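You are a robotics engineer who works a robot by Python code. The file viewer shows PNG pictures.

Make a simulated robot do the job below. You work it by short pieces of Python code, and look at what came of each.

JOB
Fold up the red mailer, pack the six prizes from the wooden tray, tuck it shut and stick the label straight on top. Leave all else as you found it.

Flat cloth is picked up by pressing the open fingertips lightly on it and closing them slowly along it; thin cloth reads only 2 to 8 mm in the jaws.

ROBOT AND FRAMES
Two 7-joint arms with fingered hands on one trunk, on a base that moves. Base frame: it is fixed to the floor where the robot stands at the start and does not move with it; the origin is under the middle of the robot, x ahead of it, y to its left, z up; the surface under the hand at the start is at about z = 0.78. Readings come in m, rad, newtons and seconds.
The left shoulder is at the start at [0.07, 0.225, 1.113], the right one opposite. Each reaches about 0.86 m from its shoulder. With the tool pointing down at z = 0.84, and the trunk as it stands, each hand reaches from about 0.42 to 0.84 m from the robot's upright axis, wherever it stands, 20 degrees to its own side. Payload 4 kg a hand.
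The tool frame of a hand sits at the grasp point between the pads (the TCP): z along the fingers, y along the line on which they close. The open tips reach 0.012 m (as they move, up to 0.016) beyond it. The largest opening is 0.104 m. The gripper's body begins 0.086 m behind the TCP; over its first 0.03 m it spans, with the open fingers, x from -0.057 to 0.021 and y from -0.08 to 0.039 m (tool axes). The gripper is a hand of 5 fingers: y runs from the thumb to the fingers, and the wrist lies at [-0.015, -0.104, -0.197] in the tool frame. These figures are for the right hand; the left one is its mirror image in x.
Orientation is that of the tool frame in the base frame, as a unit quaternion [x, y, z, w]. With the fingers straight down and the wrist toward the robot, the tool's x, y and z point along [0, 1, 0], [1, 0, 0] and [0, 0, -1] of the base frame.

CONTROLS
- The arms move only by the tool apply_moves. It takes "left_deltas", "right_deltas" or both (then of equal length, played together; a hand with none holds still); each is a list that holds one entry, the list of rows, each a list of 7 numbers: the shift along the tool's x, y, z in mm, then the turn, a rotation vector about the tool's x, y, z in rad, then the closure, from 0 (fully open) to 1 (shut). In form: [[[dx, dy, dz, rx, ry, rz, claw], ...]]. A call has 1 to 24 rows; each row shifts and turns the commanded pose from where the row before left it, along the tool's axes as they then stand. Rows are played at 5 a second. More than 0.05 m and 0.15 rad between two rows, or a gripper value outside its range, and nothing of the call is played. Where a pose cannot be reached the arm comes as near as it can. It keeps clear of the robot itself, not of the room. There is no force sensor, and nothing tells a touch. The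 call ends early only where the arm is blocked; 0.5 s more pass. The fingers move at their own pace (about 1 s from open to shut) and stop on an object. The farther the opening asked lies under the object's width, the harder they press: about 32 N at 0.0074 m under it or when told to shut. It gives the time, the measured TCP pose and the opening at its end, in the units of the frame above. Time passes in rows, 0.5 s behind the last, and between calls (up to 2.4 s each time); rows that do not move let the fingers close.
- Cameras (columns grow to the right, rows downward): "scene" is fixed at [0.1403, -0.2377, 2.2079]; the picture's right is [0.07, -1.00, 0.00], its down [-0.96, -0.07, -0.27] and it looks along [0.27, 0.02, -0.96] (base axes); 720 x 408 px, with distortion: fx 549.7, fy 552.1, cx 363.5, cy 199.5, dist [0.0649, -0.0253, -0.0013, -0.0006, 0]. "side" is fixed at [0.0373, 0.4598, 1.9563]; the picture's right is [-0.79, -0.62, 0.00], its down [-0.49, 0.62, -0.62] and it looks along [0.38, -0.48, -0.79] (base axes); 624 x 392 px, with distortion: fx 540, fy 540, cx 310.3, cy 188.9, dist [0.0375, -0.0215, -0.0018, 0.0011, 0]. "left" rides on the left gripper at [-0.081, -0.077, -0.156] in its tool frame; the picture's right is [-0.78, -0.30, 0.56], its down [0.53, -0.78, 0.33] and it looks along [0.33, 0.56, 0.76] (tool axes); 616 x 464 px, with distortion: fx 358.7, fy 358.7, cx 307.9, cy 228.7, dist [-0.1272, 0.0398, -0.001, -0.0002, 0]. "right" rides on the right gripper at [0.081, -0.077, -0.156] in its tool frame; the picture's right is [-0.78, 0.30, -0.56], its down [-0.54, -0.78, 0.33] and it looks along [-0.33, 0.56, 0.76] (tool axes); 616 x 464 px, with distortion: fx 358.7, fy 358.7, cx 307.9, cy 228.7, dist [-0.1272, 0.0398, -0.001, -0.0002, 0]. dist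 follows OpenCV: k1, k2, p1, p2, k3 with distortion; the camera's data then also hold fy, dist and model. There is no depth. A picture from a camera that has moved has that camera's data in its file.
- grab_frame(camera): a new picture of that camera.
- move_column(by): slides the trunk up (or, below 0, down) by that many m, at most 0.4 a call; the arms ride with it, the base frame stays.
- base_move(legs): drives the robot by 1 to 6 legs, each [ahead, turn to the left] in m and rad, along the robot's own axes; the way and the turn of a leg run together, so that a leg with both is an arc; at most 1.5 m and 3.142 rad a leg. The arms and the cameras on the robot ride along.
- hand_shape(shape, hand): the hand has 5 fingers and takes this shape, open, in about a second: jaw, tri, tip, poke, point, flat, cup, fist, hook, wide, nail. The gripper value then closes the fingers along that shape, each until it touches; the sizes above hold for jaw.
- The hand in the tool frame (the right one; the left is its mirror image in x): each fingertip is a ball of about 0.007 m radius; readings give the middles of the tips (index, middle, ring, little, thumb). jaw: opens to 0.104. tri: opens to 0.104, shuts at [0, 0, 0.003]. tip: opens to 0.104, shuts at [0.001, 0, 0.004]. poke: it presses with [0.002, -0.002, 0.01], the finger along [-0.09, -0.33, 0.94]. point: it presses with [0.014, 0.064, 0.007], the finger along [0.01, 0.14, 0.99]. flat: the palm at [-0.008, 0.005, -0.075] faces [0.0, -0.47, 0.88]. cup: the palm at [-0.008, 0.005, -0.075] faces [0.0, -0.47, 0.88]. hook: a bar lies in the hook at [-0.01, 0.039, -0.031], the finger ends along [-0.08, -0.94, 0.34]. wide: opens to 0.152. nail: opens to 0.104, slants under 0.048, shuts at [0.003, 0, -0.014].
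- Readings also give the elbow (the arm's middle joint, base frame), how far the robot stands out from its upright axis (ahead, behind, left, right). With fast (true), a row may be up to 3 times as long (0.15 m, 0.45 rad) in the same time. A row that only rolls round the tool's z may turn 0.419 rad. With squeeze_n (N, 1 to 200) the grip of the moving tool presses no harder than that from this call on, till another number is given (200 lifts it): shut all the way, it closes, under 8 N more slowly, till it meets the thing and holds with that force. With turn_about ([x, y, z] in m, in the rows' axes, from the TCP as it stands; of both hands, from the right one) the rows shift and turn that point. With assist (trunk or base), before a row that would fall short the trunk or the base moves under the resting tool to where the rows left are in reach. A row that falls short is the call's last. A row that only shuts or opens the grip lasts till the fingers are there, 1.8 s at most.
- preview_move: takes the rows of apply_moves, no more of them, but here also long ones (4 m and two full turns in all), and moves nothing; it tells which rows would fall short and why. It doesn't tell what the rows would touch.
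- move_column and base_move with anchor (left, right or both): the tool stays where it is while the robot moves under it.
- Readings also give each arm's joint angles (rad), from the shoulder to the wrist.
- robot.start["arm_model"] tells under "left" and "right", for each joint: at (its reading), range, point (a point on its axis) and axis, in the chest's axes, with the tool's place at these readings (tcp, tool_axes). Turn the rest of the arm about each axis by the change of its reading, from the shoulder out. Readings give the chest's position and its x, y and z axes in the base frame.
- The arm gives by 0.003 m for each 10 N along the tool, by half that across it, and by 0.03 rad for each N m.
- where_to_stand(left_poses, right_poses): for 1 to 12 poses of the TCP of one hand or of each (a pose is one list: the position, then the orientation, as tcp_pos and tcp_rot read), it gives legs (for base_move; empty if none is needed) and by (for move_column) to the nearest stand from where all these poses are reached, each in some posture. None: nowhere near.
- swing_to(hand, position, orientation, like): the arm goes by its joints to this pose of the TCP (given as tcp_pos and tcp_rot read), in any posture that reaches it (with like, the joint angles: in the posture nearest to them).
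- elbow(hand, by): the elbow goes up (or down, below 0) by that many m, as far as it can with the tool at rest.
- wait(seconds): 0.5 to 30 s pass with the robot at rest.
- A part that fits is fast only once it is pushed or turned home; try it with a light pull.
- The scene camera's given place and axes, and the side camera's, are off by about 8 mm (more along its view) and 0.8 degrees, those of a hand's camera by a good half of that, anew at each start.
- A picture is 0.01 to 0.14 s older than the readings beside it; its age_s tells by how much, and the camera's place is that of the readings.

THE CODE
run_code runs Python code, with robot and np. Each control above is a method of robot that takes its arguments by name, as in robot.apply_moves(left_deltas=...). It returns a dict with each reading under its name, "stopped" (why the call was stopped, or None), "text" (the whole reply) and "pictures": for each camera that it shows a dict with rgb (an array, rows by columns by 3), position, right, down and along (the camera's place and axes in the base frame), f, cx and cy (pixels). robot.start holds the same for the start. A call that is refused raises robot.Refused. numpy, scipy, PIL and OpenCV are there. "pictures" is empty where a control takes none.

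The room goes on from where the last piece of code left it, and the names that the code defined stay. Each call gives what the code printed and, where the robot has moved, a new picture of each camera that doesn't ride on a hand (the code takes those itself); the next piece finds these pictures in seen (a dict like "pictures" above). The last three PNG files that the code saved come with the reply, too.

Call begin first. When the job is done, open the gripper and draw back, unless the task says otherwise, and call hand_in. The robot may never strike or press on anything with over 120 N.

Request:
begin()

```text
The code runs in /workdir/runs/start0.
clock: 0.0
left_tcp_pos: [0.5625, -0.0477, 0.9479]
left_tcp_rot: [0.707, 0.707, 0.0, 0.001]
left_finger_gap: 0.1036
left_shape: jaw
left_fingertips: [[-0.0063, 0.0581, 0.0032], [0.0108, 0.0587, 0.0038], [0.0286, 0.0597, 0.0002], [0.0433, 0.057, -0.0193], [0.0003, -0.0598, 0.0015]]
left_joint angles: [1.335, 0.141, -1.196, 1.635, 0.698, -1.752, 1.234]
left_elbow: [0.391, 0.2513, 1.0467]
right_tcp_pos: [0.3613, -0.4913, 0.9423]
right_tcp_rot: [0.707, 0.707, 0.0, 0.0]
right_finger_gap: 0.1035
right_shape: jaw
right_fingertips: [[0.0058, 0.0577, 0.0022], [-0.0116, 0.0589, 0.0044], [-0.028, 0.0593, 0.0001], [-0.0432, 0.0565, -0.0189], [0.0003, -0.0589, 0.0027]]
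right_joint angles: [0.007, 2.56, -0.869, 2.152, 0.803, 0.239, 1.361]
right_elbow: [0.0816, -0.418, 1.3818]
trunk travel left (down, up): [-0.608, 0.332]
robot x, y, heading: [0.0032, 0.0021, 0.004]
stands out: [0.639, 0.27, 0.318, 0.555]
chest position: [0.0009, -0.0001, 1.1132]
chest axes: [[1.0, 0.0, -0.0002], [0.0, 1.0, 0.0002], [0.0002, -0.0002, 1.0]]
at 0 s; pictures: scene, side
```

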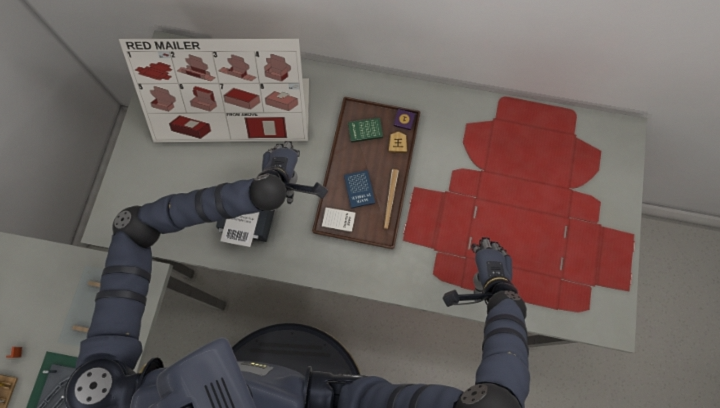

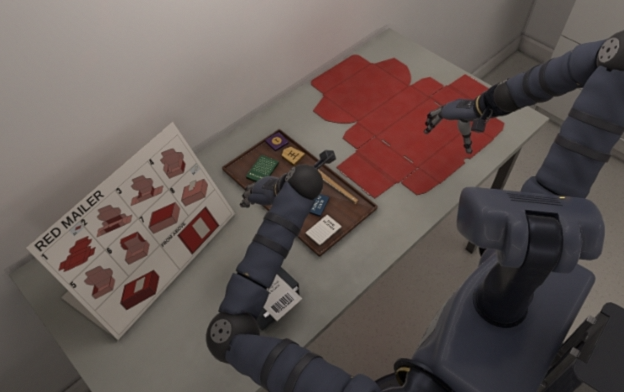

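```python
import numpy as np, cv2
from PIL import Image
print(robot.start.keys())
print(robot.start['text'])
print(robot.start['arm_model'])
for k,v in robot.start['pictures'].items():
    print(k,{a:(b if a!='rgb' else b.shape) for a,b in v.items()})
def save(name,rgb,box=None,s=1):
    im=Image.fromarray(rgb)
    if box: im=im.crop(box)
    if s!=1: im=im.resize((int(im.width*s),int(im.height*s)),Image.LANCZOS)
    im.save(name)
sc=robot.start['pictures']['scene']['rgb']
save('a.png',sc,(110,25,320,155),6)
L=robot.grab_frame(camera='left');R=robot.grab_frame(camera='right')
print(L['pictures']['left'].keys())
save('l.png',L['pictures']['left']['rgb'],None,1.5);save('r.png',R['pictures']['right']['rgb'],None,1.5)
```

```text
dict_keys(['stopped', 'text', 'clock', 'left_tcp_pos', 'left_tcp_rot', 'left_finger_gap', 'left_shape', 'left_fingertips', 'left_joint angles', 'left_elbow', 'right_tcp_pos', 'right_tcp_rot', 'right_finger_gap', 'right_shape', 'right_fingertips', 'right_joint angles', 'right_elbow', 'trunk travel left (down, up)', 'robot x, y, heading', 'stands out', 'chest position', 'chest axes', 'pictures', 'arm_model'])
clock: 0.0
left_tcp_pos: [0.5625, -0.0477, 0.9479]
left_tcp_rot: [0.707, 0.707, 0.0, 0.001]
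left_finger_gap: 0.1036
left_shape: jaw
left_fingertips: [[-0.0063, 0.0581, 0.0032], [0.0108, 0.0587, 0.0038], [0.0286, 0.0597, 0.0002], [0.0433, 0.057, -0.0193], [0.0003, -0.0598, 0.0015]]
left_joint angles: [1.335, 0.141, -1.196, 1.635, 0.698, -1.752, 1.234]
left_elbow: [0.391, 0.2513, 1.0467]
right_tcp_pos: [0.3613, -0.4913, 0.9423]
right_tcp_rot: [0.707, 0.707, 0.0, 0.0]
right_finger_gap: 0.1035
right_shape: jaw
right_fingertips: [[0.0058, 0.0577, 0.0022], [-0.0116, 0.0589, 0.0044], [-0.028, 0.0593, 0.0001], [-0.0432, 0.0565, -0.0189], [0.0003, -0.0589, 0.0027]]
right_joint angles: [0.007, 2.56, -0.869, 2.152, 0.803, 0.239, 1.361]
right_elbow: [0.0816, -0.418, 1.3818]
trunk travel left (down, up): [-0.608, 0.332]
robot x, y, heading: [0.0032, 0.0021, 0.004]
stands out: [0.639, 0.27, 0.318, 0.555]
chest position: [0.0009, -0.0001, 1.1132]
chest axes: [[1.0, 0.0, -0.0002], [0.0, 1.0, 0.0002], [0.0002, -0.0002, 1.0]]
{'left': {'at': [1.33605, 0.1419, -1.19573, 1.6359, 0.69848, -1.75301, 1.23465], 'range': [[-1.15192, 2.96706], [-0.40143, 2.56563], [-2.56563, 2.56563], [0.03491, 2.51327], [-2.86234, 2.86234], [-2.00713, 2.00713], [-3.00197, 3.00197]], 'point': [[0.0698, 0.1552, 0.0001], [0.0698, 0.2252, 0.0], [0.1651, 0.2392, -0.0227], [0.3918, 0.2534, -0.0694], [0.4262, 0.163, -0.0398], [0.4579, -0.0327, 0.0319], [0.491, -0.0327, -0.012]], 'axis': [[0.0, -1.0, 0.0002], [0.2324, 0.0002, 0.9726], [-0.9628, -0.1414, 0.2301], [-0.1659, -0.3628, -0.917], [-0.1501, 0.9283, -0.3402], [-0.7538, -0.3301, -0.5681], [-0.6019, 0.0001, 0.7986]], 'slides': [False, False, False, False, False, False, False], 'tcp': [0.5623, -0.0477, -0.1653], 'tool_axes': [[-0.0002, 1.0, -0.0002], [1.0, 0.0002, 0.0001], [0.0001, -0.0002, -1.0]]}, 'right': {'at': [0.00663, 2.55987, -0.86865, 2.15234, 0.80285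, 0.23928, 1.36223], 'range': [[-1.15192, 2.96706], [-0.40143, 2.56563], [-2.56563, 2.56563], [0.03491, 2.51327], [-2.86234, 2.86234], [-2.00713, 2.00713], [-3.00197, 3.00197]], 'point': [[0.0698, -0.1548, 0.0001], [0.0698, -0.2248, 0.0001], [0.0693, -0.2792, 0.0828], [0.0809, -0.4188, 0.2676], [0.142, -0.458, 0.1971], [0.257, -0.5067, 0.0272], [0.2901, -0.5067, -0.0167]], 'axis': [[0.0, -1.0, 0.0002], [-1.0, 0.0, -0.0069], [-0.0057, -0.5493, 0.8356], [0.761, 0.5397, 0.36], [0.5452, -0.2313, -0.8057], [0.7816, -0.2072, 0.5884], [0.6015, 0.0006, -0.7988]], 'slides': [False, False, False, False, False, False, False], 'tcp': [0.3613, -0.4916, -0.1701], 'tool_axes': [[-0.0003, 1.0, 0.0005], [1.0, 0.0003, -0.0003], [-0.0003, 0.0005, -1.0]]}}
scene {'position': array([ 0.1403, -0.2377,  2.2079]), 'right': array([ 0.0709, -0.9975,  0.    ]), 'down': array([-0.9597, -0.0682, -0.2726]), 'along': array([ 0.2719,  0.0193, -0.9621]), 'f': 549.7, 'cx': 363.5, 'cy': 199.5, 'fy': 552.1, 'dist': array([ 0.0649, -0.0253, -0.0013, -0.0006,  0.    ]), 'model': 'radial', 'age_s': 0.036, 'rgb': (408, 720, 3)}
right {'position': array([ 0.2855, -0.4115,  1.0982]), 'right': array([ 0.2959, -0.7773,  0.5551]), 'down': array([-0.7777, -0.5335, -0.3325]), 'along': array([ 0.5546, -0.3333, -0.7625]), 'f': 358.7, 'cx': 307.9, 'cy': 228.7, 'fy': 358.7, 'dist': array([-0.1272,  0.0398, -0.001 , -0.0002,  0.    ]), 'model': 'radial', 'age_s': 0.031, 'rgb': (464, 616, 3)}
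left {'position': array([ 0.4856, -0.1291,  1.1028]), 'right': array([-0.2959, -0.7766, -0.5561]), 'down': array([-0.7769,  0.5344, -0.3329]), 'along': array([ 0.5557,  0.3335, -0.7615]), 'f': 358.7, 'cx': 307.9, 'cy': 228.7, 'fy': 358.7, 'dist': array([-0.1272,  0.0398, -0.001 , -0.0002,  0.    ]), 'model': 'radial', 'age_s': 0.046, 'rgb': (464, 616, 3)}
side {'position': array([0.0373, 0.4598, 1.9563]), 'right': array([-0.7858, -0.6185,  0.    ]), 'down': array([-0.4872,  0.619 , -0.616 ]), 'along': array([ 0.381 , -0.484 , -0.7878]), 'f': 540.0, 'cx': 310.3, 'cy': 188.9, 'fy': 540.0, 'dist': array([ 0.0375, -0.0215, -0.0018,  0.0011,  0.    ]), 'model': 'radial', 'age_s': 0.042, 'rgb': (392, 624, 3)}
dict_keys(['position', 'right', 'down', 'along', 'f', 'cx', 'cy', 'fy', 'dist', 'model', 'age_s', 'rgb'])
at 0 s; pictures: a.png, l.png, r.png
```

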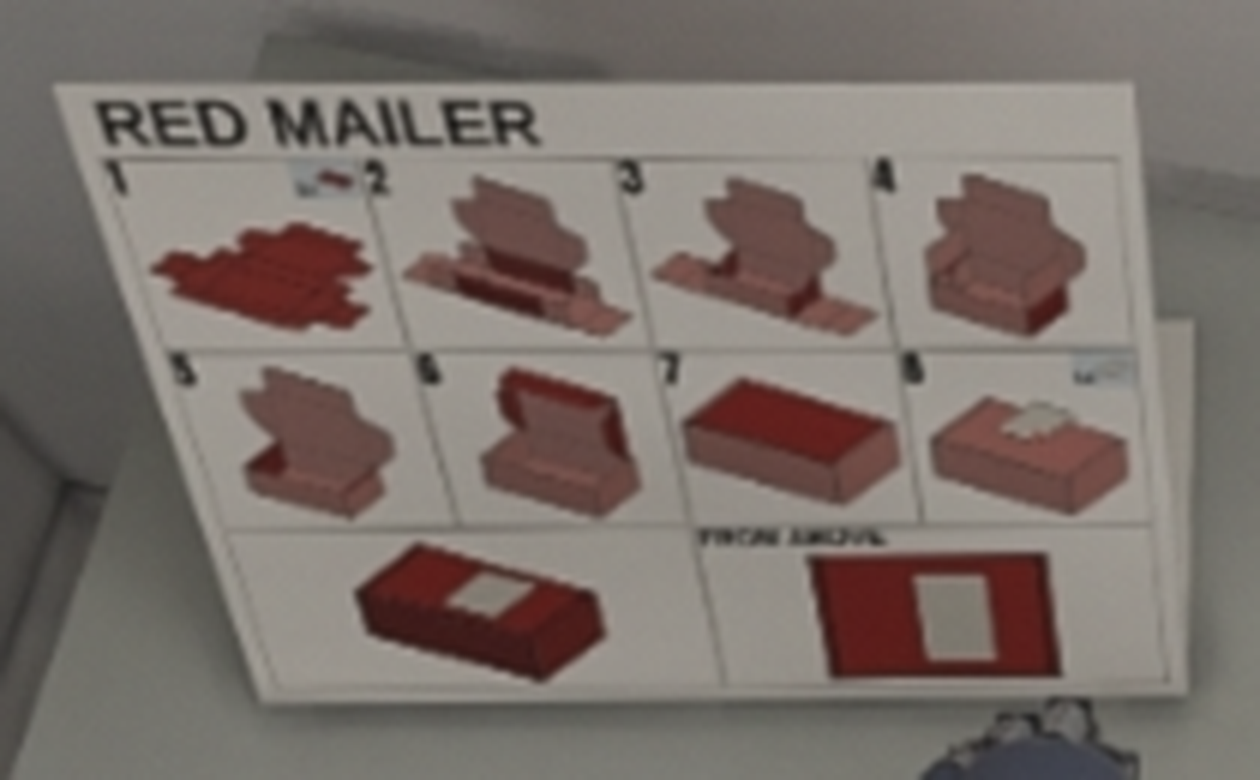

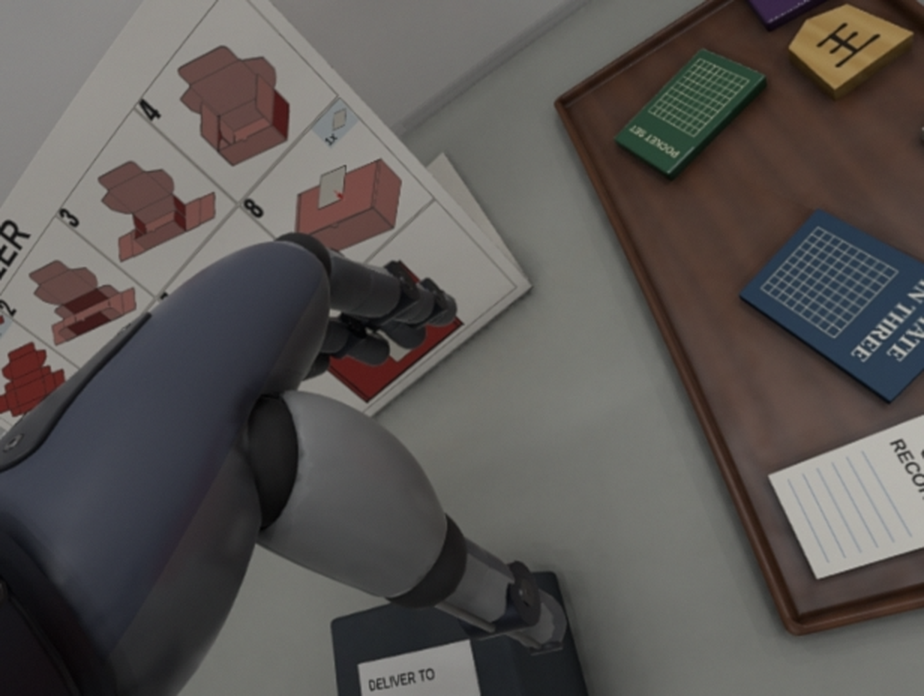

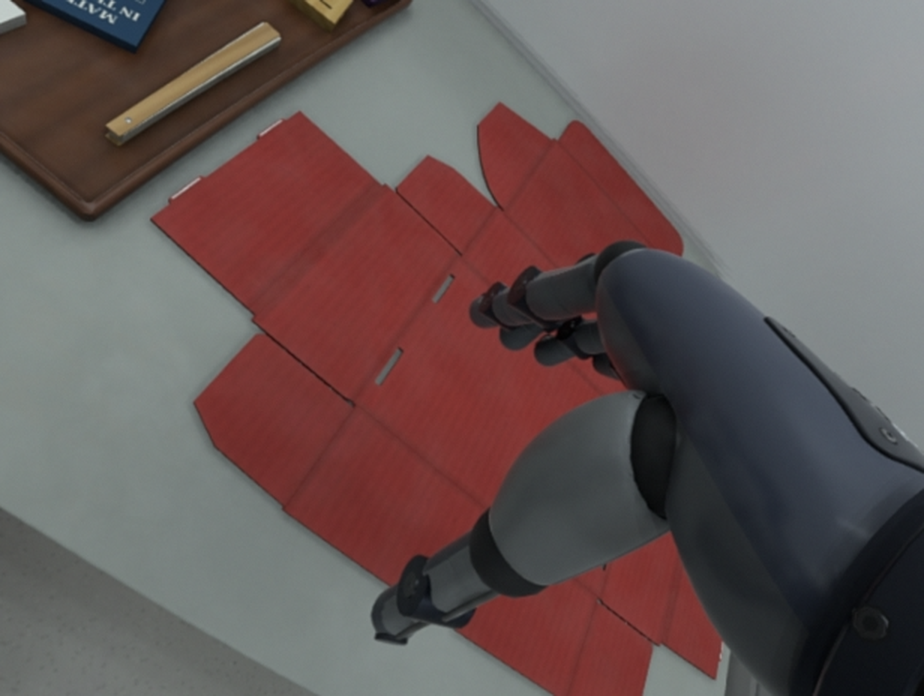

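```python
src = r'''
import numpy as np, cv2
from PIL import Image, ImageDraw
from scipy.spatial.transform import Rotation as Rot, Slerp
np.set_printoptions(precision=4,suppress=True,linewidth=160)
def save(name,rgb,box=None,s=1):
    im=Image.fromarray(rgb)
    if box: im=im.crop(box)
    if s!=1: im=im.resize((int(im.width*s),int(im.height*s)),Image.LANCZOS)
    im.save(name)
def camK(c): return np.array([[c['f'],0,c['cx']],[0,c.get('fy',c['f']),c['cy']],[0,0,1.]])
def camR(c): return np.array([c['right'],c['down'],c['along']],float)
def proj(c,P):
    P=np.asarray(P,float); sh=P.shape[:-1]
    q=(P.reshape(-1,3)-c['position'])@camR(c).T
    x=q[:,0]/q[:,2];y=q[:,1]/q[:,2];k1,k2,p1,p2,k3=c['dist']
    r2=x*x+y*y;d=1+k1*r2+k2*r2**2+k3*r2**3
    u=x*d+2*p1*x*y+p2*(r2+2*x*x);v=y*d+p1*(r2+2*y*y)+2*p2*x*y
    o=np.stack([c['f']*u+c['cx'],c.get('fy',c['f'])*v+c['cy']],-1)
    o[(q[:,2]<=0.01)|(r2>2.2)]=-1000
    return o.reshape(*sh,2)
def ray(c,uv):
    n=cv2.undistortPointsIter(np.array([[uv]],float),camK(c),np.array(c['dist'],float),None,None,(3,50,1e-9))[0,0]
    d=np.array([n[0],n[1],1])@camR(c); return d/np.linalg.norm(d)
def onz(c,uv,z):
    d=ray(c,uv);p=np.array(c['position']);return p+d*(z-p[2])/d[2]
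def tri(obs):
    A=np.zeros((3,3));b=np.zeros(3)
    for c,uv in obs:
        d=ray(c,uv);M=np.eye(3)-np.outer(d,d);A+=M;b+=M@c['position']
    P=np.linalg.solve(A,b)
    return P,[np.round(proj(c,P)-uv,1) for c,uv in obs]
def ortho(c,z,x0,x1,y0,y1,ppm=1500,grid=0.05,name=None):
    xs=x1-np.arange(int((x1-x0)*ppm))/ppm; ys=y1-np.arange(int((y1-y0)*ppm))/ppm
    X,Y=np.meshgrid(xs,ys,indexing='ij')
    uv=proj(c,np.stack([X,Y,np.full_like(X,z)],-1)).astype(np.float32)
    o=cv2.remap(c['rgb'],uv[...,0],uv[...,1],cv2.INTER_CUBIC)
    if grid:
        o=o.copy();g=o.copy()
        for x in np.arange(np.ceil(x0/grid)*grid,x1,grid):
            r=int(round((x1-x)*ppm));cv2.line(g,(0,r),(o.shape[1],r),(0,255,255),1)
        for y in np.arange(np.ceil(y0/grid)*grid,y1,grid):
            r=int(round((y1-y)*ppm));cv2.line(g,(r,0),(r,o.shape[0]),(0,255,255),1)
        o=cv2.addWeighted(o,0.75,g,0.25,0)
        for x in np.arange(np.ceil(x0/grid)*grid,x1,grid):
            r=int(round((x1-x)*ppm));cv2.putText(o,'%.2f'%x,(2,r-2),0,0.4,(255,255,0),1)
        for y in np.arange(np.ceil(y0/grid)*grid,y1,grid):
            r=int(round((y1-y)*ppm));cv2.putText(o,'%.2f'%y,(r+2,12),0,0.4,(255,255,0),1)
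    if name: Image.fromarray(o).save(name)
    return o
'''
open('lib1.py','w').write(src);exec(src)
S0=robot.start['pictures']
ortho(S0['scene'],0.78,0.15,0.85,-0.95,0.4,1200,name='a.png')
save('b.png',S0['scene']['rgb'],(300,80,660,330),4)
save('c.png',S0['side']['rgb'],(200,20,560,270),4)
```

```text
at 0 s; pictures: a.png, b.png, c.png
```

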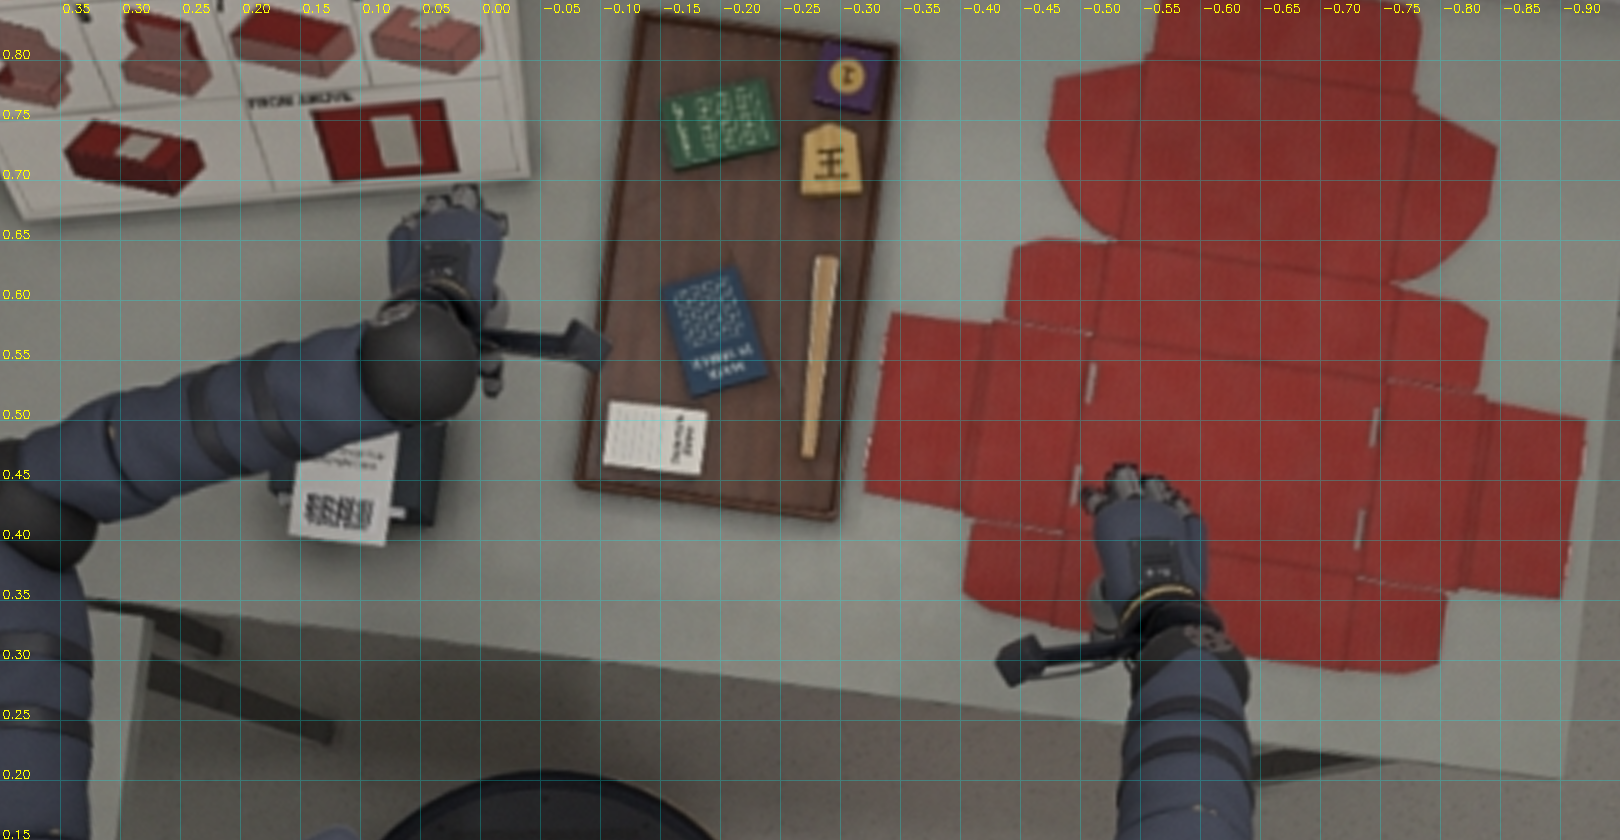

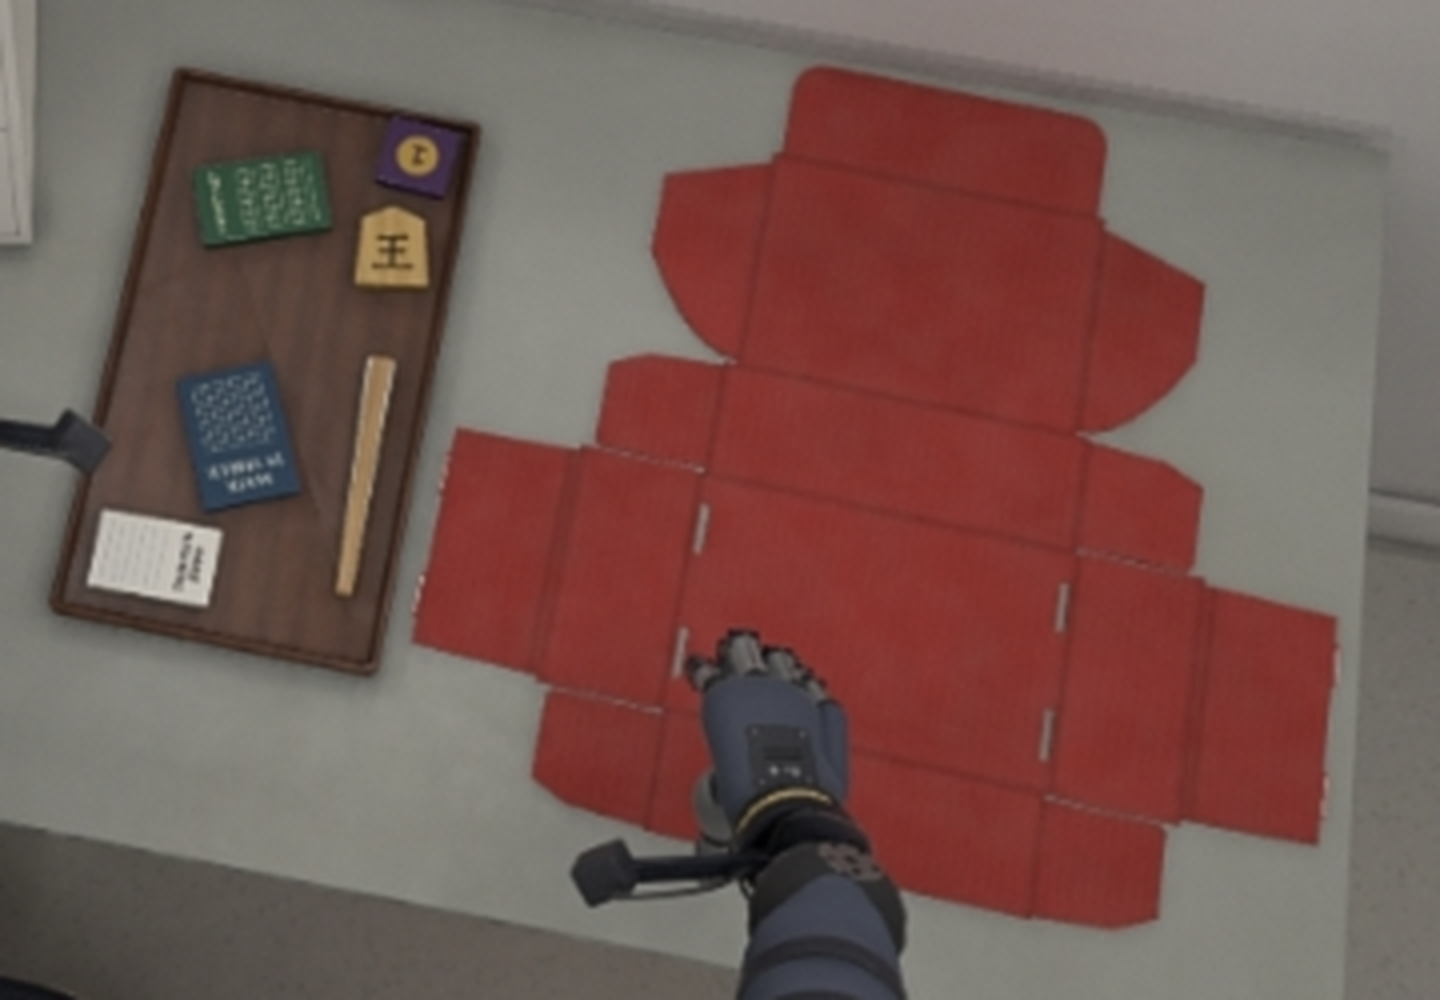

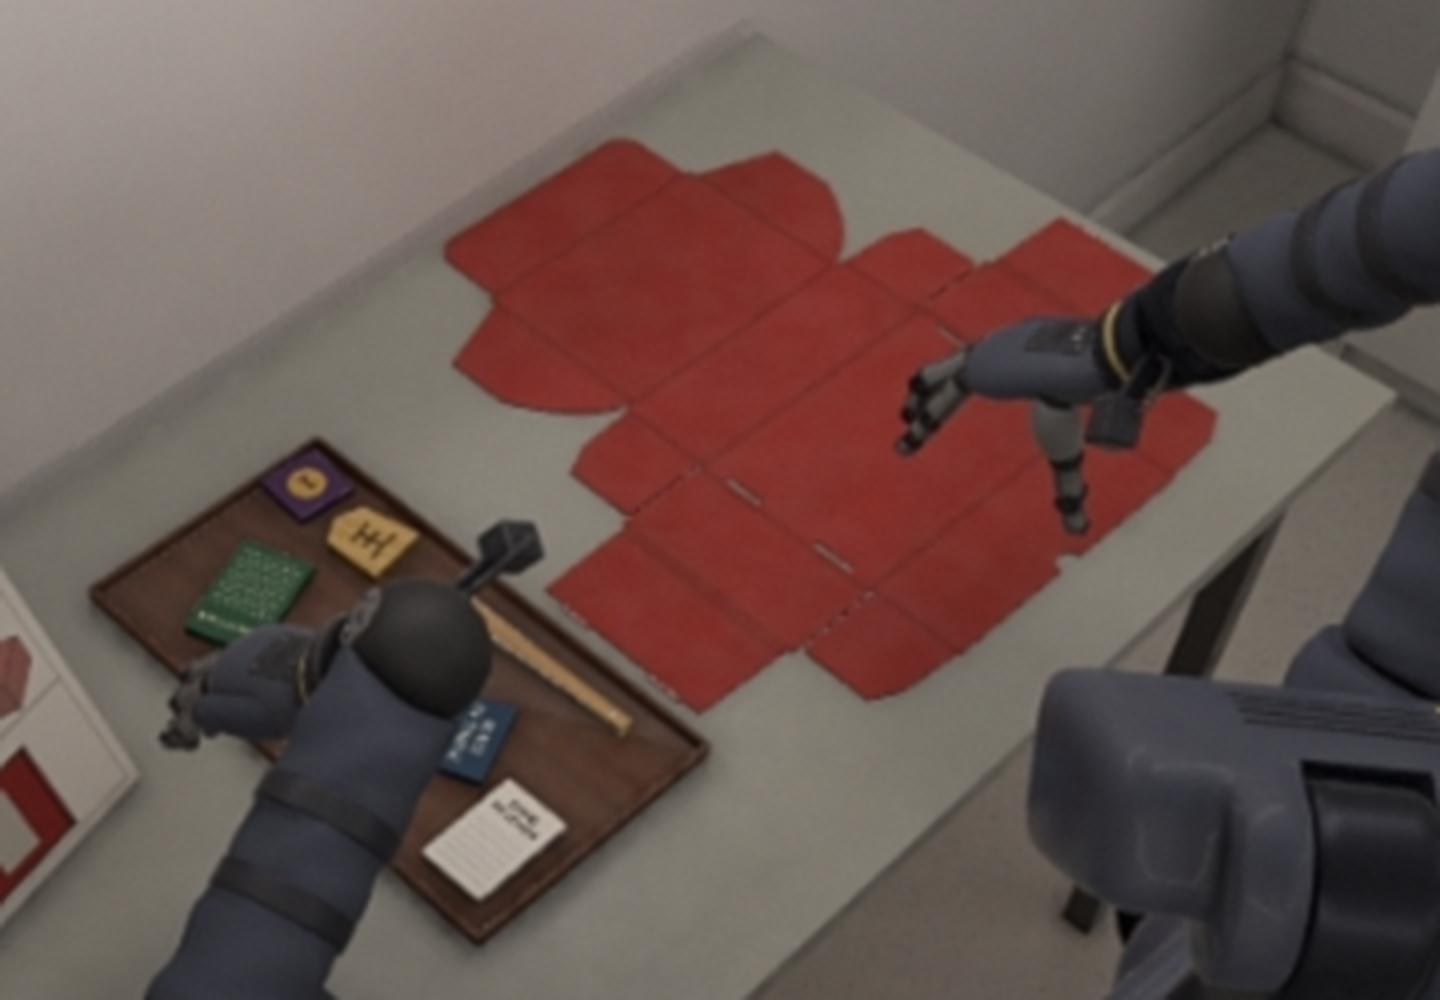

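```python
src = r'''
ST={}; CMD={}; LOG=[]
def upd(r):
    for k,v in r.items():
        if k not in('pictures','text'): ST[k]=v
    return r
def pose(h): return np.array(ST[h+'_tcp_pos'],float),Rot.from_quat(ST[h+'_tcp_rot']).as_matrix()
def sync(h=None,g=None):
    for hh in ([h] if h else ['left','right']):
        p,R=pose(hh); CMD[hh]=[p,R,CMD[hh][2] if (hh in CMD and g is None) else (g or 0.0)]
def U(v): v=np.array(v,float); return v/np.linalg.norm(v)
def Rax(a,deg): return Rot.from_rotvec(U(a)*np.radians(deg)).as_matrix()
def Rz(d): return Rax([0,0,1],d)
def Ry(d): return Rax([0,1,0],d)
def Rx(d): return Rax([1,0,0],d)
RD=np.array([[0,1,0],[1,0,0],[0,0,-1.]]).T
def Rzy(z,y):
    z=U(z);y=np.array(y,float);y=U(y-z*(y@z));return np.stack([np.cross(y,z),y,z],1)
def ang(A,B): return np.linalg.norm(Rot.from_matrix(A.T@B).as_rotvec())
def _fill(h,wps):
    out=[];p,R,g=CMD[h]
    for w in wps:
        w=list(w)+[None]*(3-len(w))
        p=p if w[0] is None else np.array(w[0],float);R=R if w[1] is None else w[1];g=g if w[2] is None else w[2]
        out.append((p,R,g))
    return out
def plan(left=None,right=None,step=0.03,astep=0.12):
    W={h:_fill(h,w) for h,w in(('left',left),('right',right)) if w}
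    n=max(len(w) for w in W.values())
    for h in W: W[h]+= [W[h][-1]]*(n-len(W[h]))
    cur={h:tuple(CMD[h]) for h in W}; P={h:[] for h in W}
    for i in range(n):
        k=1
        for h in W:
            k=max(k,int(np.ceil(np.linalg.norm(W[h][i][0]-cur[h][0])/step-1e-6)),int(np.ceil(ang(cur[h][1],W[h][i][1])/astep-1e-6)))
        for h in W:
            p0,R0,g0=cur[h];p1,R1,g1=W[h][i];rv=Rot.from_matrix(R0.T@R1).as_rotvec()
            for j in range(1,k+1):
                t=j/k;P[h].append((p0+(p1-p0)*t,R0@Rot.from_rotvec(rv*t).as_matrix(),g0+(g1-g0)*t))
            cur[h]=W[h][i]
    return P
def torows(start,ps):
    p,R=start[0],start[1];rows=[]
    for q,Q,g in ps:
        rows.append([float(x) for x in list(R.T@(q-p)*1000)+list(Rot.from_matrix(R.T@Q).as_rotvec())+[min(1,max(0,g))]]);p,R=q,Q
    return rows
def rep(hs=('left','right')):
    for h in hs:
        p,R=pose(h)
        print(h,'p',p,'err mm',np.round((p-CMD[h][0])*1000,1),'rot err',np.round(np.degrees(Rot.from_matrix(R@CMD[h][1].T).as_rotvec()),1),'gap',ST[h+'_finger_gap'],'q',ST[h+'_joint angles'],'t',ST['clock'])
def move(left=None,right=None,step=0.03,astep=0.12,quiet=False,**kw):
    P=plan(left,right,step,astep);n=len(next(iter(P.values())))
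    for i in range(0,n,24):
        a={h+'_deltas':[torows(CMD[h],P[h][i:i+24])] for h in P}
        r=upd(robot.apply_moves(**a,**kw));LOG.append(r['text'])
        for h in P: CMD[h]=list(P[h][i:i+24][-1])
        if r['stopped']:
            print('STOPPED',r['stopped']);print(r['text']);rep(list(P));return False
    if not quiet: rep(list(P))
    return True
def prev(left=None,right=None):
    W={h:_fill(h,w) for h,w in(('left',left),('right',right)) if w}
    r=robot.preview_move(**{h+'_deltas':[torows(CMD[h],W[h])] for h in W});return r['text']
def pic(cam,name=None,s=1.5):
    r=upd(robot.grab_frame(camera=cam));c=r['pictures'][cam]
    if name: save(name,c['rgb'],None,s)
    return c
def swing(h,p,R,like=None):
    kw={} if like is None else {'like':[float(x) for x in like]}
    r=upd(robot.swing_to(hand=h,position=[float(x) for x in p],orientation=[float(x) for x in Rot.from_matrix(R).as_quat()],**kw))
    CMD[h]=[np.array(p,float),R,CMD[h][2]]
    if r['stopped']: print('STOPPED',r['text'])
    rep([h]);return r
def shape(h,s):
    r=upd(robot.hand_shape(shape=s,hand=h));CMD[h][2]=0.0;print(h,s,ST[h+'_fingertips'],ST[h+'_finger_gap']);return r
def tips(h):
    p,R=pose(h);return p+np.array(ST[h+'_fingertips'])@R.T
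'''
open('lib2.py','w').write(src);exec(src)
upd(robot.start);sync()
print(prev(left=[([0.50,0.22,1.05],Rz(-10)@Ry(-15)@RD)]))
```

```text
every row is in reach
left fingertips at the last pose, as now bent (base frame): [[0.555, 0.204, 1.062], [0.559, 0.22, 1.062], [0.562, 0.237, 1.066], [0.557, 0.253, 1.084], [0.444, 0.229, 1.033]]
at 0 s; pictures: scene, side
```

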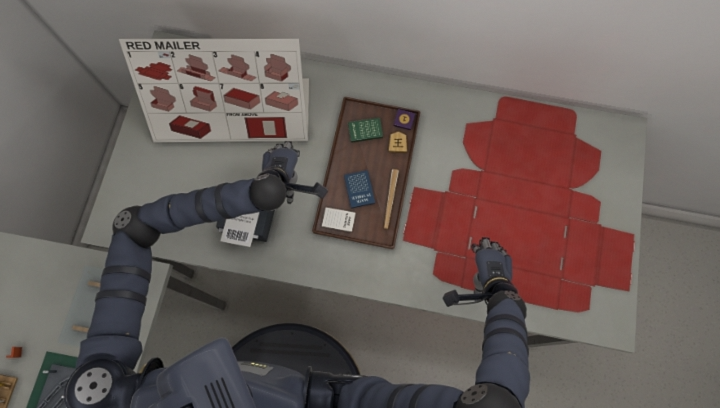

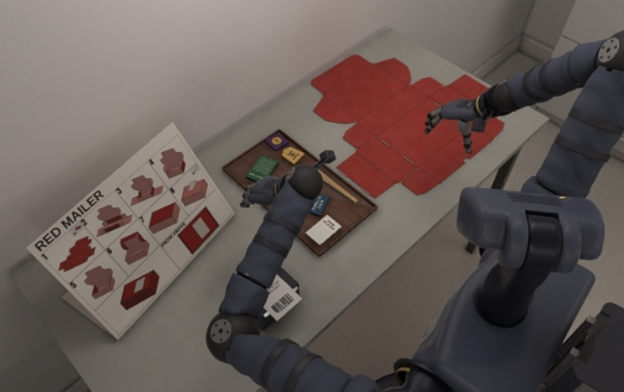

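```python
move(left=[([0.55,0.0,1.0],None),([0.55,0.26,1.0],Rz(5)@Ry(-12)@RD)])
c=pic('left','l.png',2)
```

```text
left p [0.5509 0.257  1.0026] err mm [ 0.9 -3.   2.6] rot err [-0.   0.1 -0.1] gap 0.1036 q [1.304, 1.063, -1.049, 2.135, 0.862, -1.464, 1.045] t 2.9
at 3 s; pictures: scene, side, l.png
```

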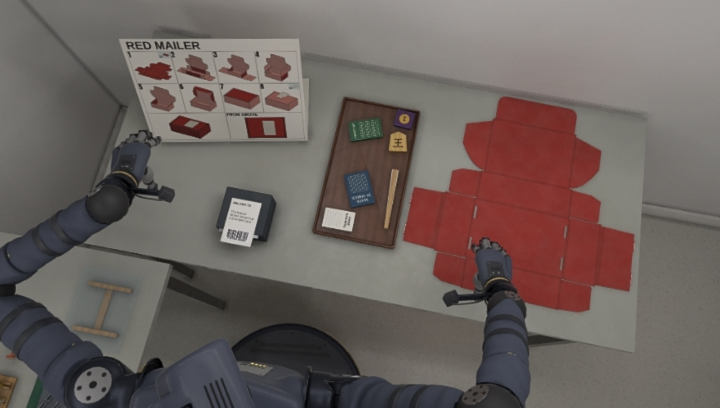

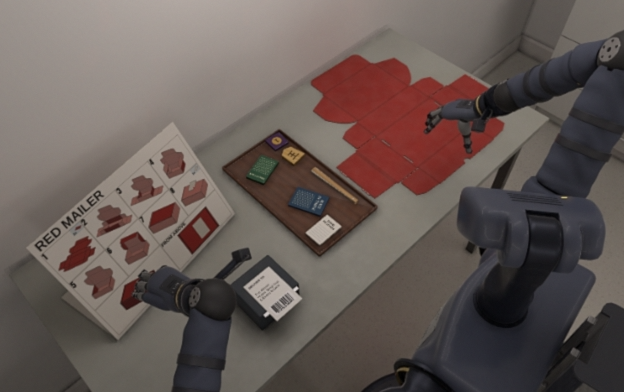

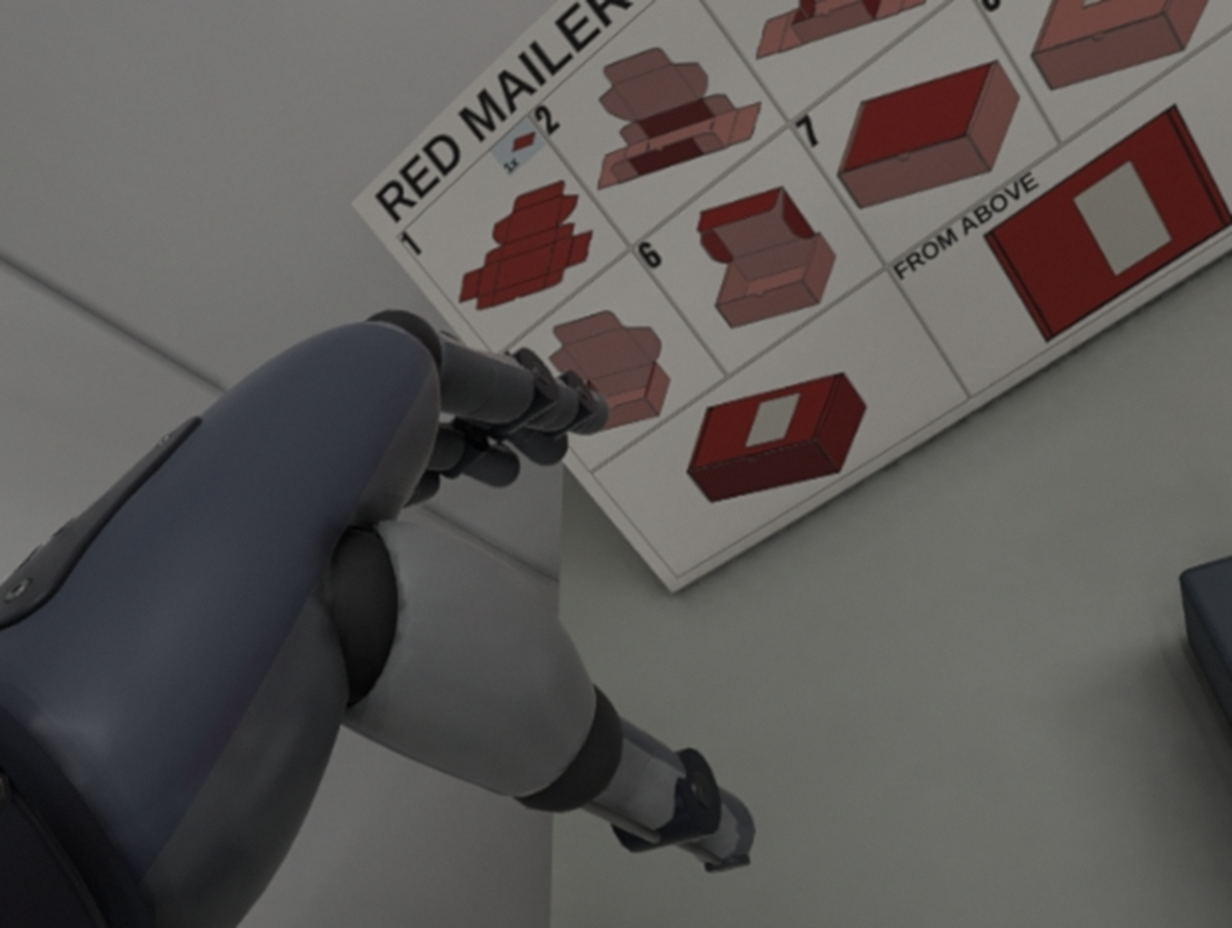

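```python
move(left=[([0.56,0.17,1.02],Rz(-3)@Ry(-22)@RD)])
c=pic('left');
im=Image.fromarray(c['rgb']).resize((1848,1392),Image.LANCZOS).rotate(-35,Image.BICUBIC,expand=True);im.crop((600,200,2200,1300)).save('l.png')
move(left=[([0.46,0.12,0.98],RD)])
cl1=pic('left','m.png',2)
```

```text
left p [0.5602 0.1666 1.0209] err mm [ 0.2 -3.4  0.9] rot err [ 0.1 -0.   0. ] gap 0.1036 q [1.304, 0.873, -1.08, 2.199, 0.648, -1.475, 1.114] t 4.3
left p [0.463  0.1212 0.9801] err mm [3.  1.2 0.1] rot err [ 0.1 -0.2  0.2] gap 0.1036 q [1.365, 0.714, -1.117, 2.271, 0.981, -1.824, 1.332] t 5.6
at 6 s; pictures: scene, side, l.png, m.png
```

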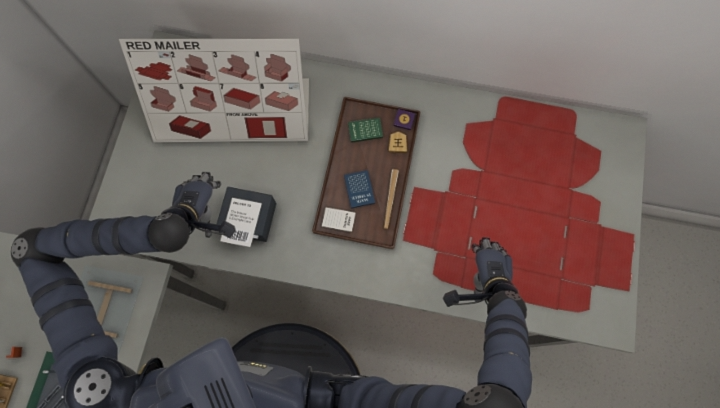

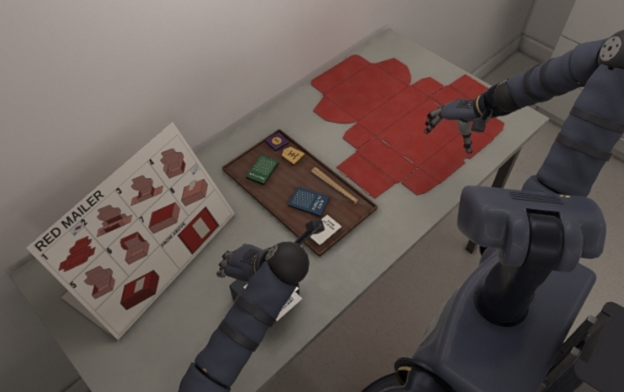

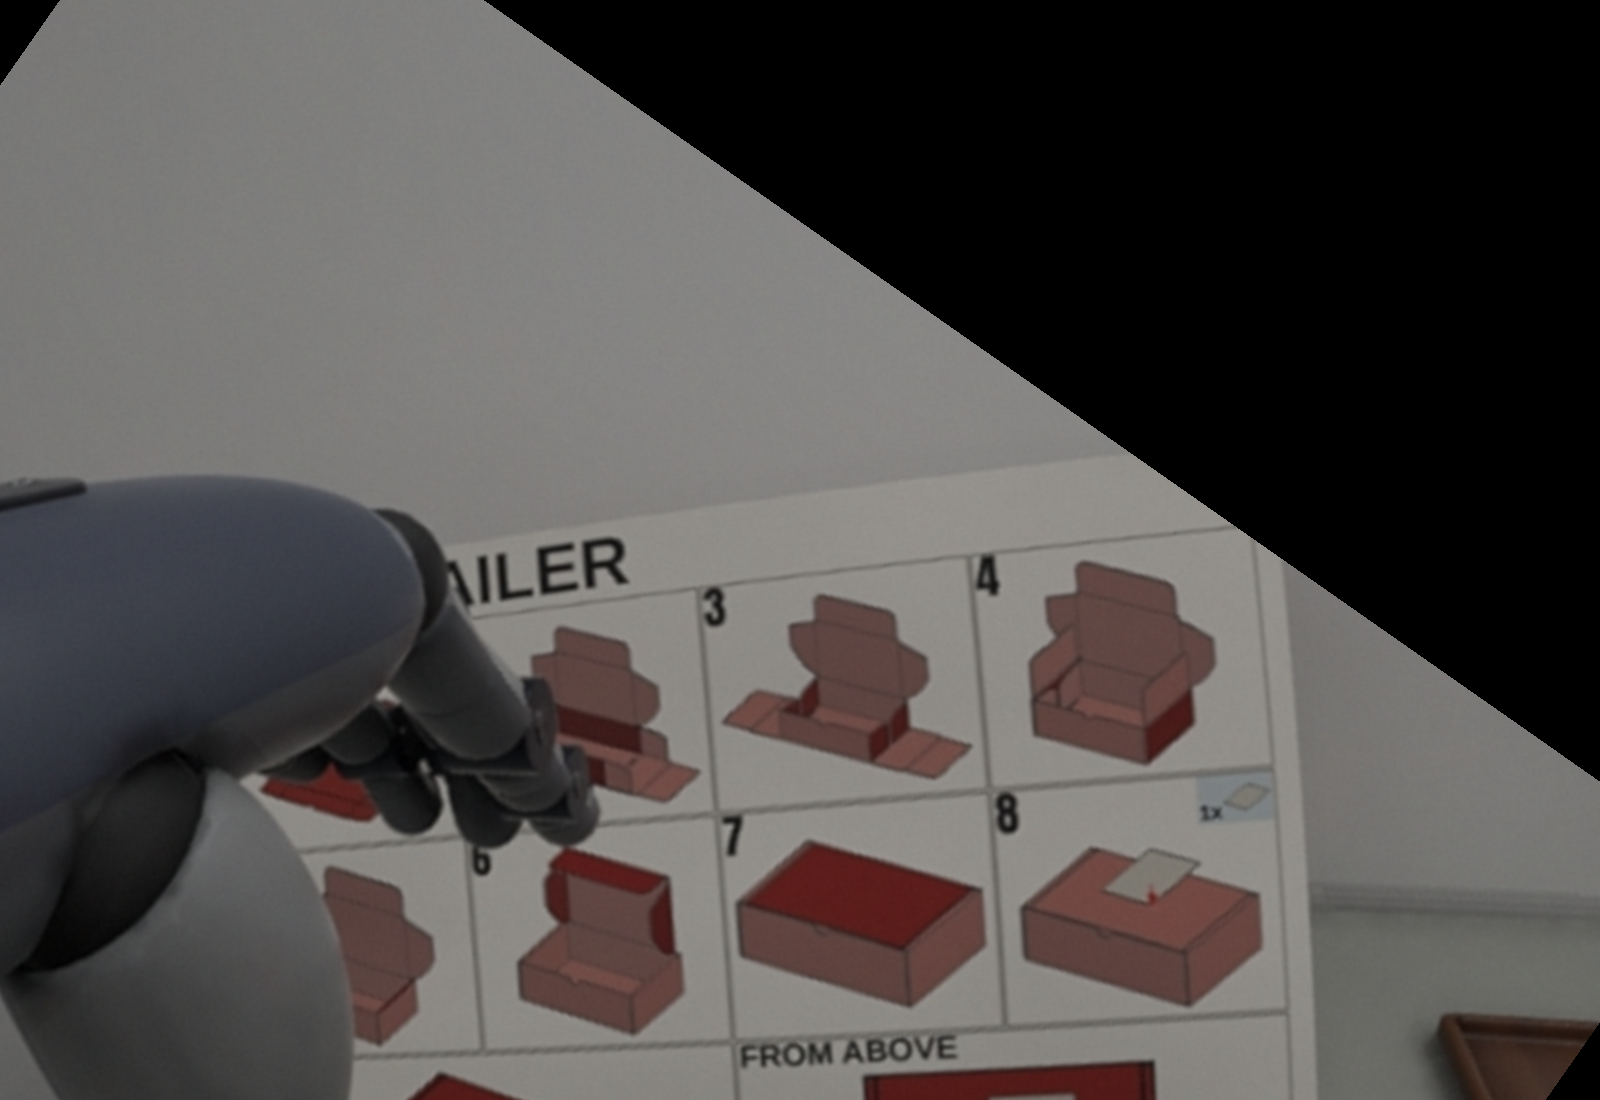

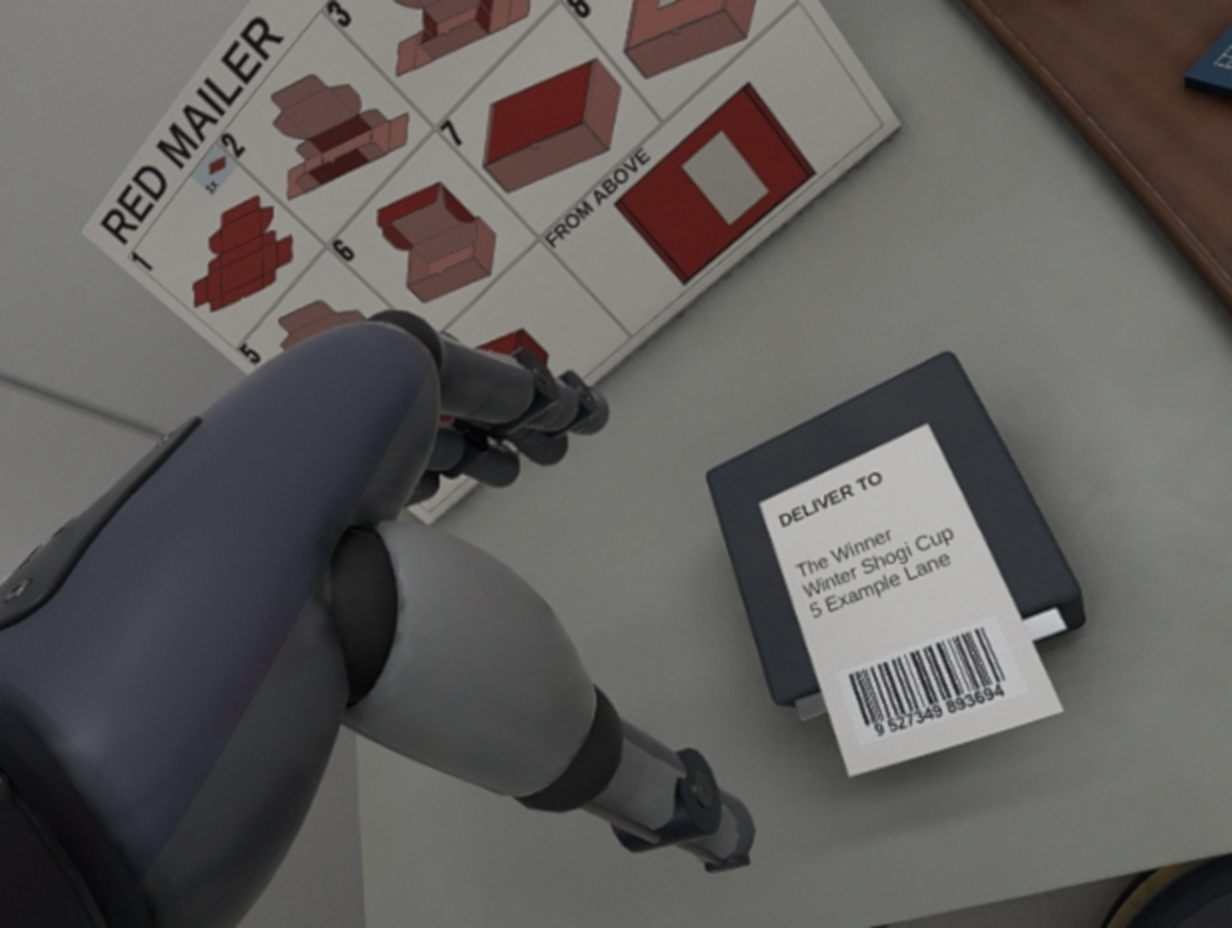

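```python
for uv in [(558,110),(575,135),(600,160),(624,175),(585,325),(578,365)]: print(uv,onz(S0['side'],uv,0))
for uv in [(650,211),(720,222),(297,324),(232,350),(358,372)]: print(uv,onz(S0['scene'],uv,0),onz(S0['scene'],uv,0.25))
for uv in [(635,351),(647,114),(80,243),(172,264)]: print(uv,onz(S0['scene'],uv,0.78))
print(prev(right=[([0.2,-0.55,1.05],Rz(-60)@Ry(-10)@RD)]))
move(right=[([0.2,-0.55,1.05],Rz(-60)@Ry(-10)@RD)])
c1=pic('right','r.png',1.3)
print(prev(right=[([0.0,-0.55,1.05],Rz(-120)@Ry(-10)@RD)]))
```

```text
(558, 110) [ 0.3013 -1.9321  0.    ]
(575, 135) [ 0.1652 -1.814   0.    ]
(600, 160) [ 0.0102 -1.7276  0.    ]
(624, 175) [-0.1095 -1.704   0.    ]
(585, 325) [-0.246  -0.8705 -0.    ]
(578, 365) [-0.2835 -0.7038  0.    ]
(650, 211) [ 0.798  -1.3661  0.    ] [ 0.7236 -1.2384  0.25  ]
(720, 222) [ 0.7714 -1.6379  0.    ] [ 0.6999 -1.4794  0.25  ]
(297, 324) [0.2431 0.0302 0.    ] [ 0.2315 -0.0002  0.25  ]
(232, 350) [0.1302 0.2687 0.    ] [0.1314 0.2114 0.25  ]
(358, 372) [ 0.0829 -0.2209  0.    ] [ 0.0894 -0.2228  0.25  ]
(635, 351) [ 0.2049 -0.905   0.78  ]
(647, 114) [ 0.8442 -0.9772  0.78  ]
(80, 243) [0.3743 0.5178 0.78  ]
(172, 264) [0.3358 0.2738 0.78  ]
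right hand would fall short: row 1 (row 1: joint 2 at its end (1 is at the shoulder); short by 0.166 m and 0.873 rad; another posture of the arm reaches the last pose; with assist the robot looks for a place from which the rows are in reach)
right fingertips at the last pose, as now bent (base frame): [[0.234, -0.598, 1.058], [0.22, -0.607, 1.057], [0.205, -0.615, 1.061], [0.189, -0.618, 1.079], [0.171, -0.501, 1.039]]
right p [ 0.326  -0.507   0.9674] err mm [126.   43.  -82.6] rot err [ 4.5  6.7 46.8] gap 0.1035 q [0.326, 2.557, -0.983, 2.262, -0.771, 0.112, 2.99] t 8.1
right hand would fall short: row 1 (row 1: joint 2, 7 at its end (1 is at the shoulder); short by 0.195 m and 1.03 rad; another posture of the arm reaches the last pose; with assist the robot looks for a place from which the rows are in reach)
right fingertips at the last pose, as now bent (base frame): [[0.214, -0.705, 0.985], [0.198, -0.711, 0.986], [0.182, -0.715, 0.992], [0.169, -0.715, 1.013], [0.172, -0.596, 0.973]]
at 8 s; pictures: scene, side, r.png
```

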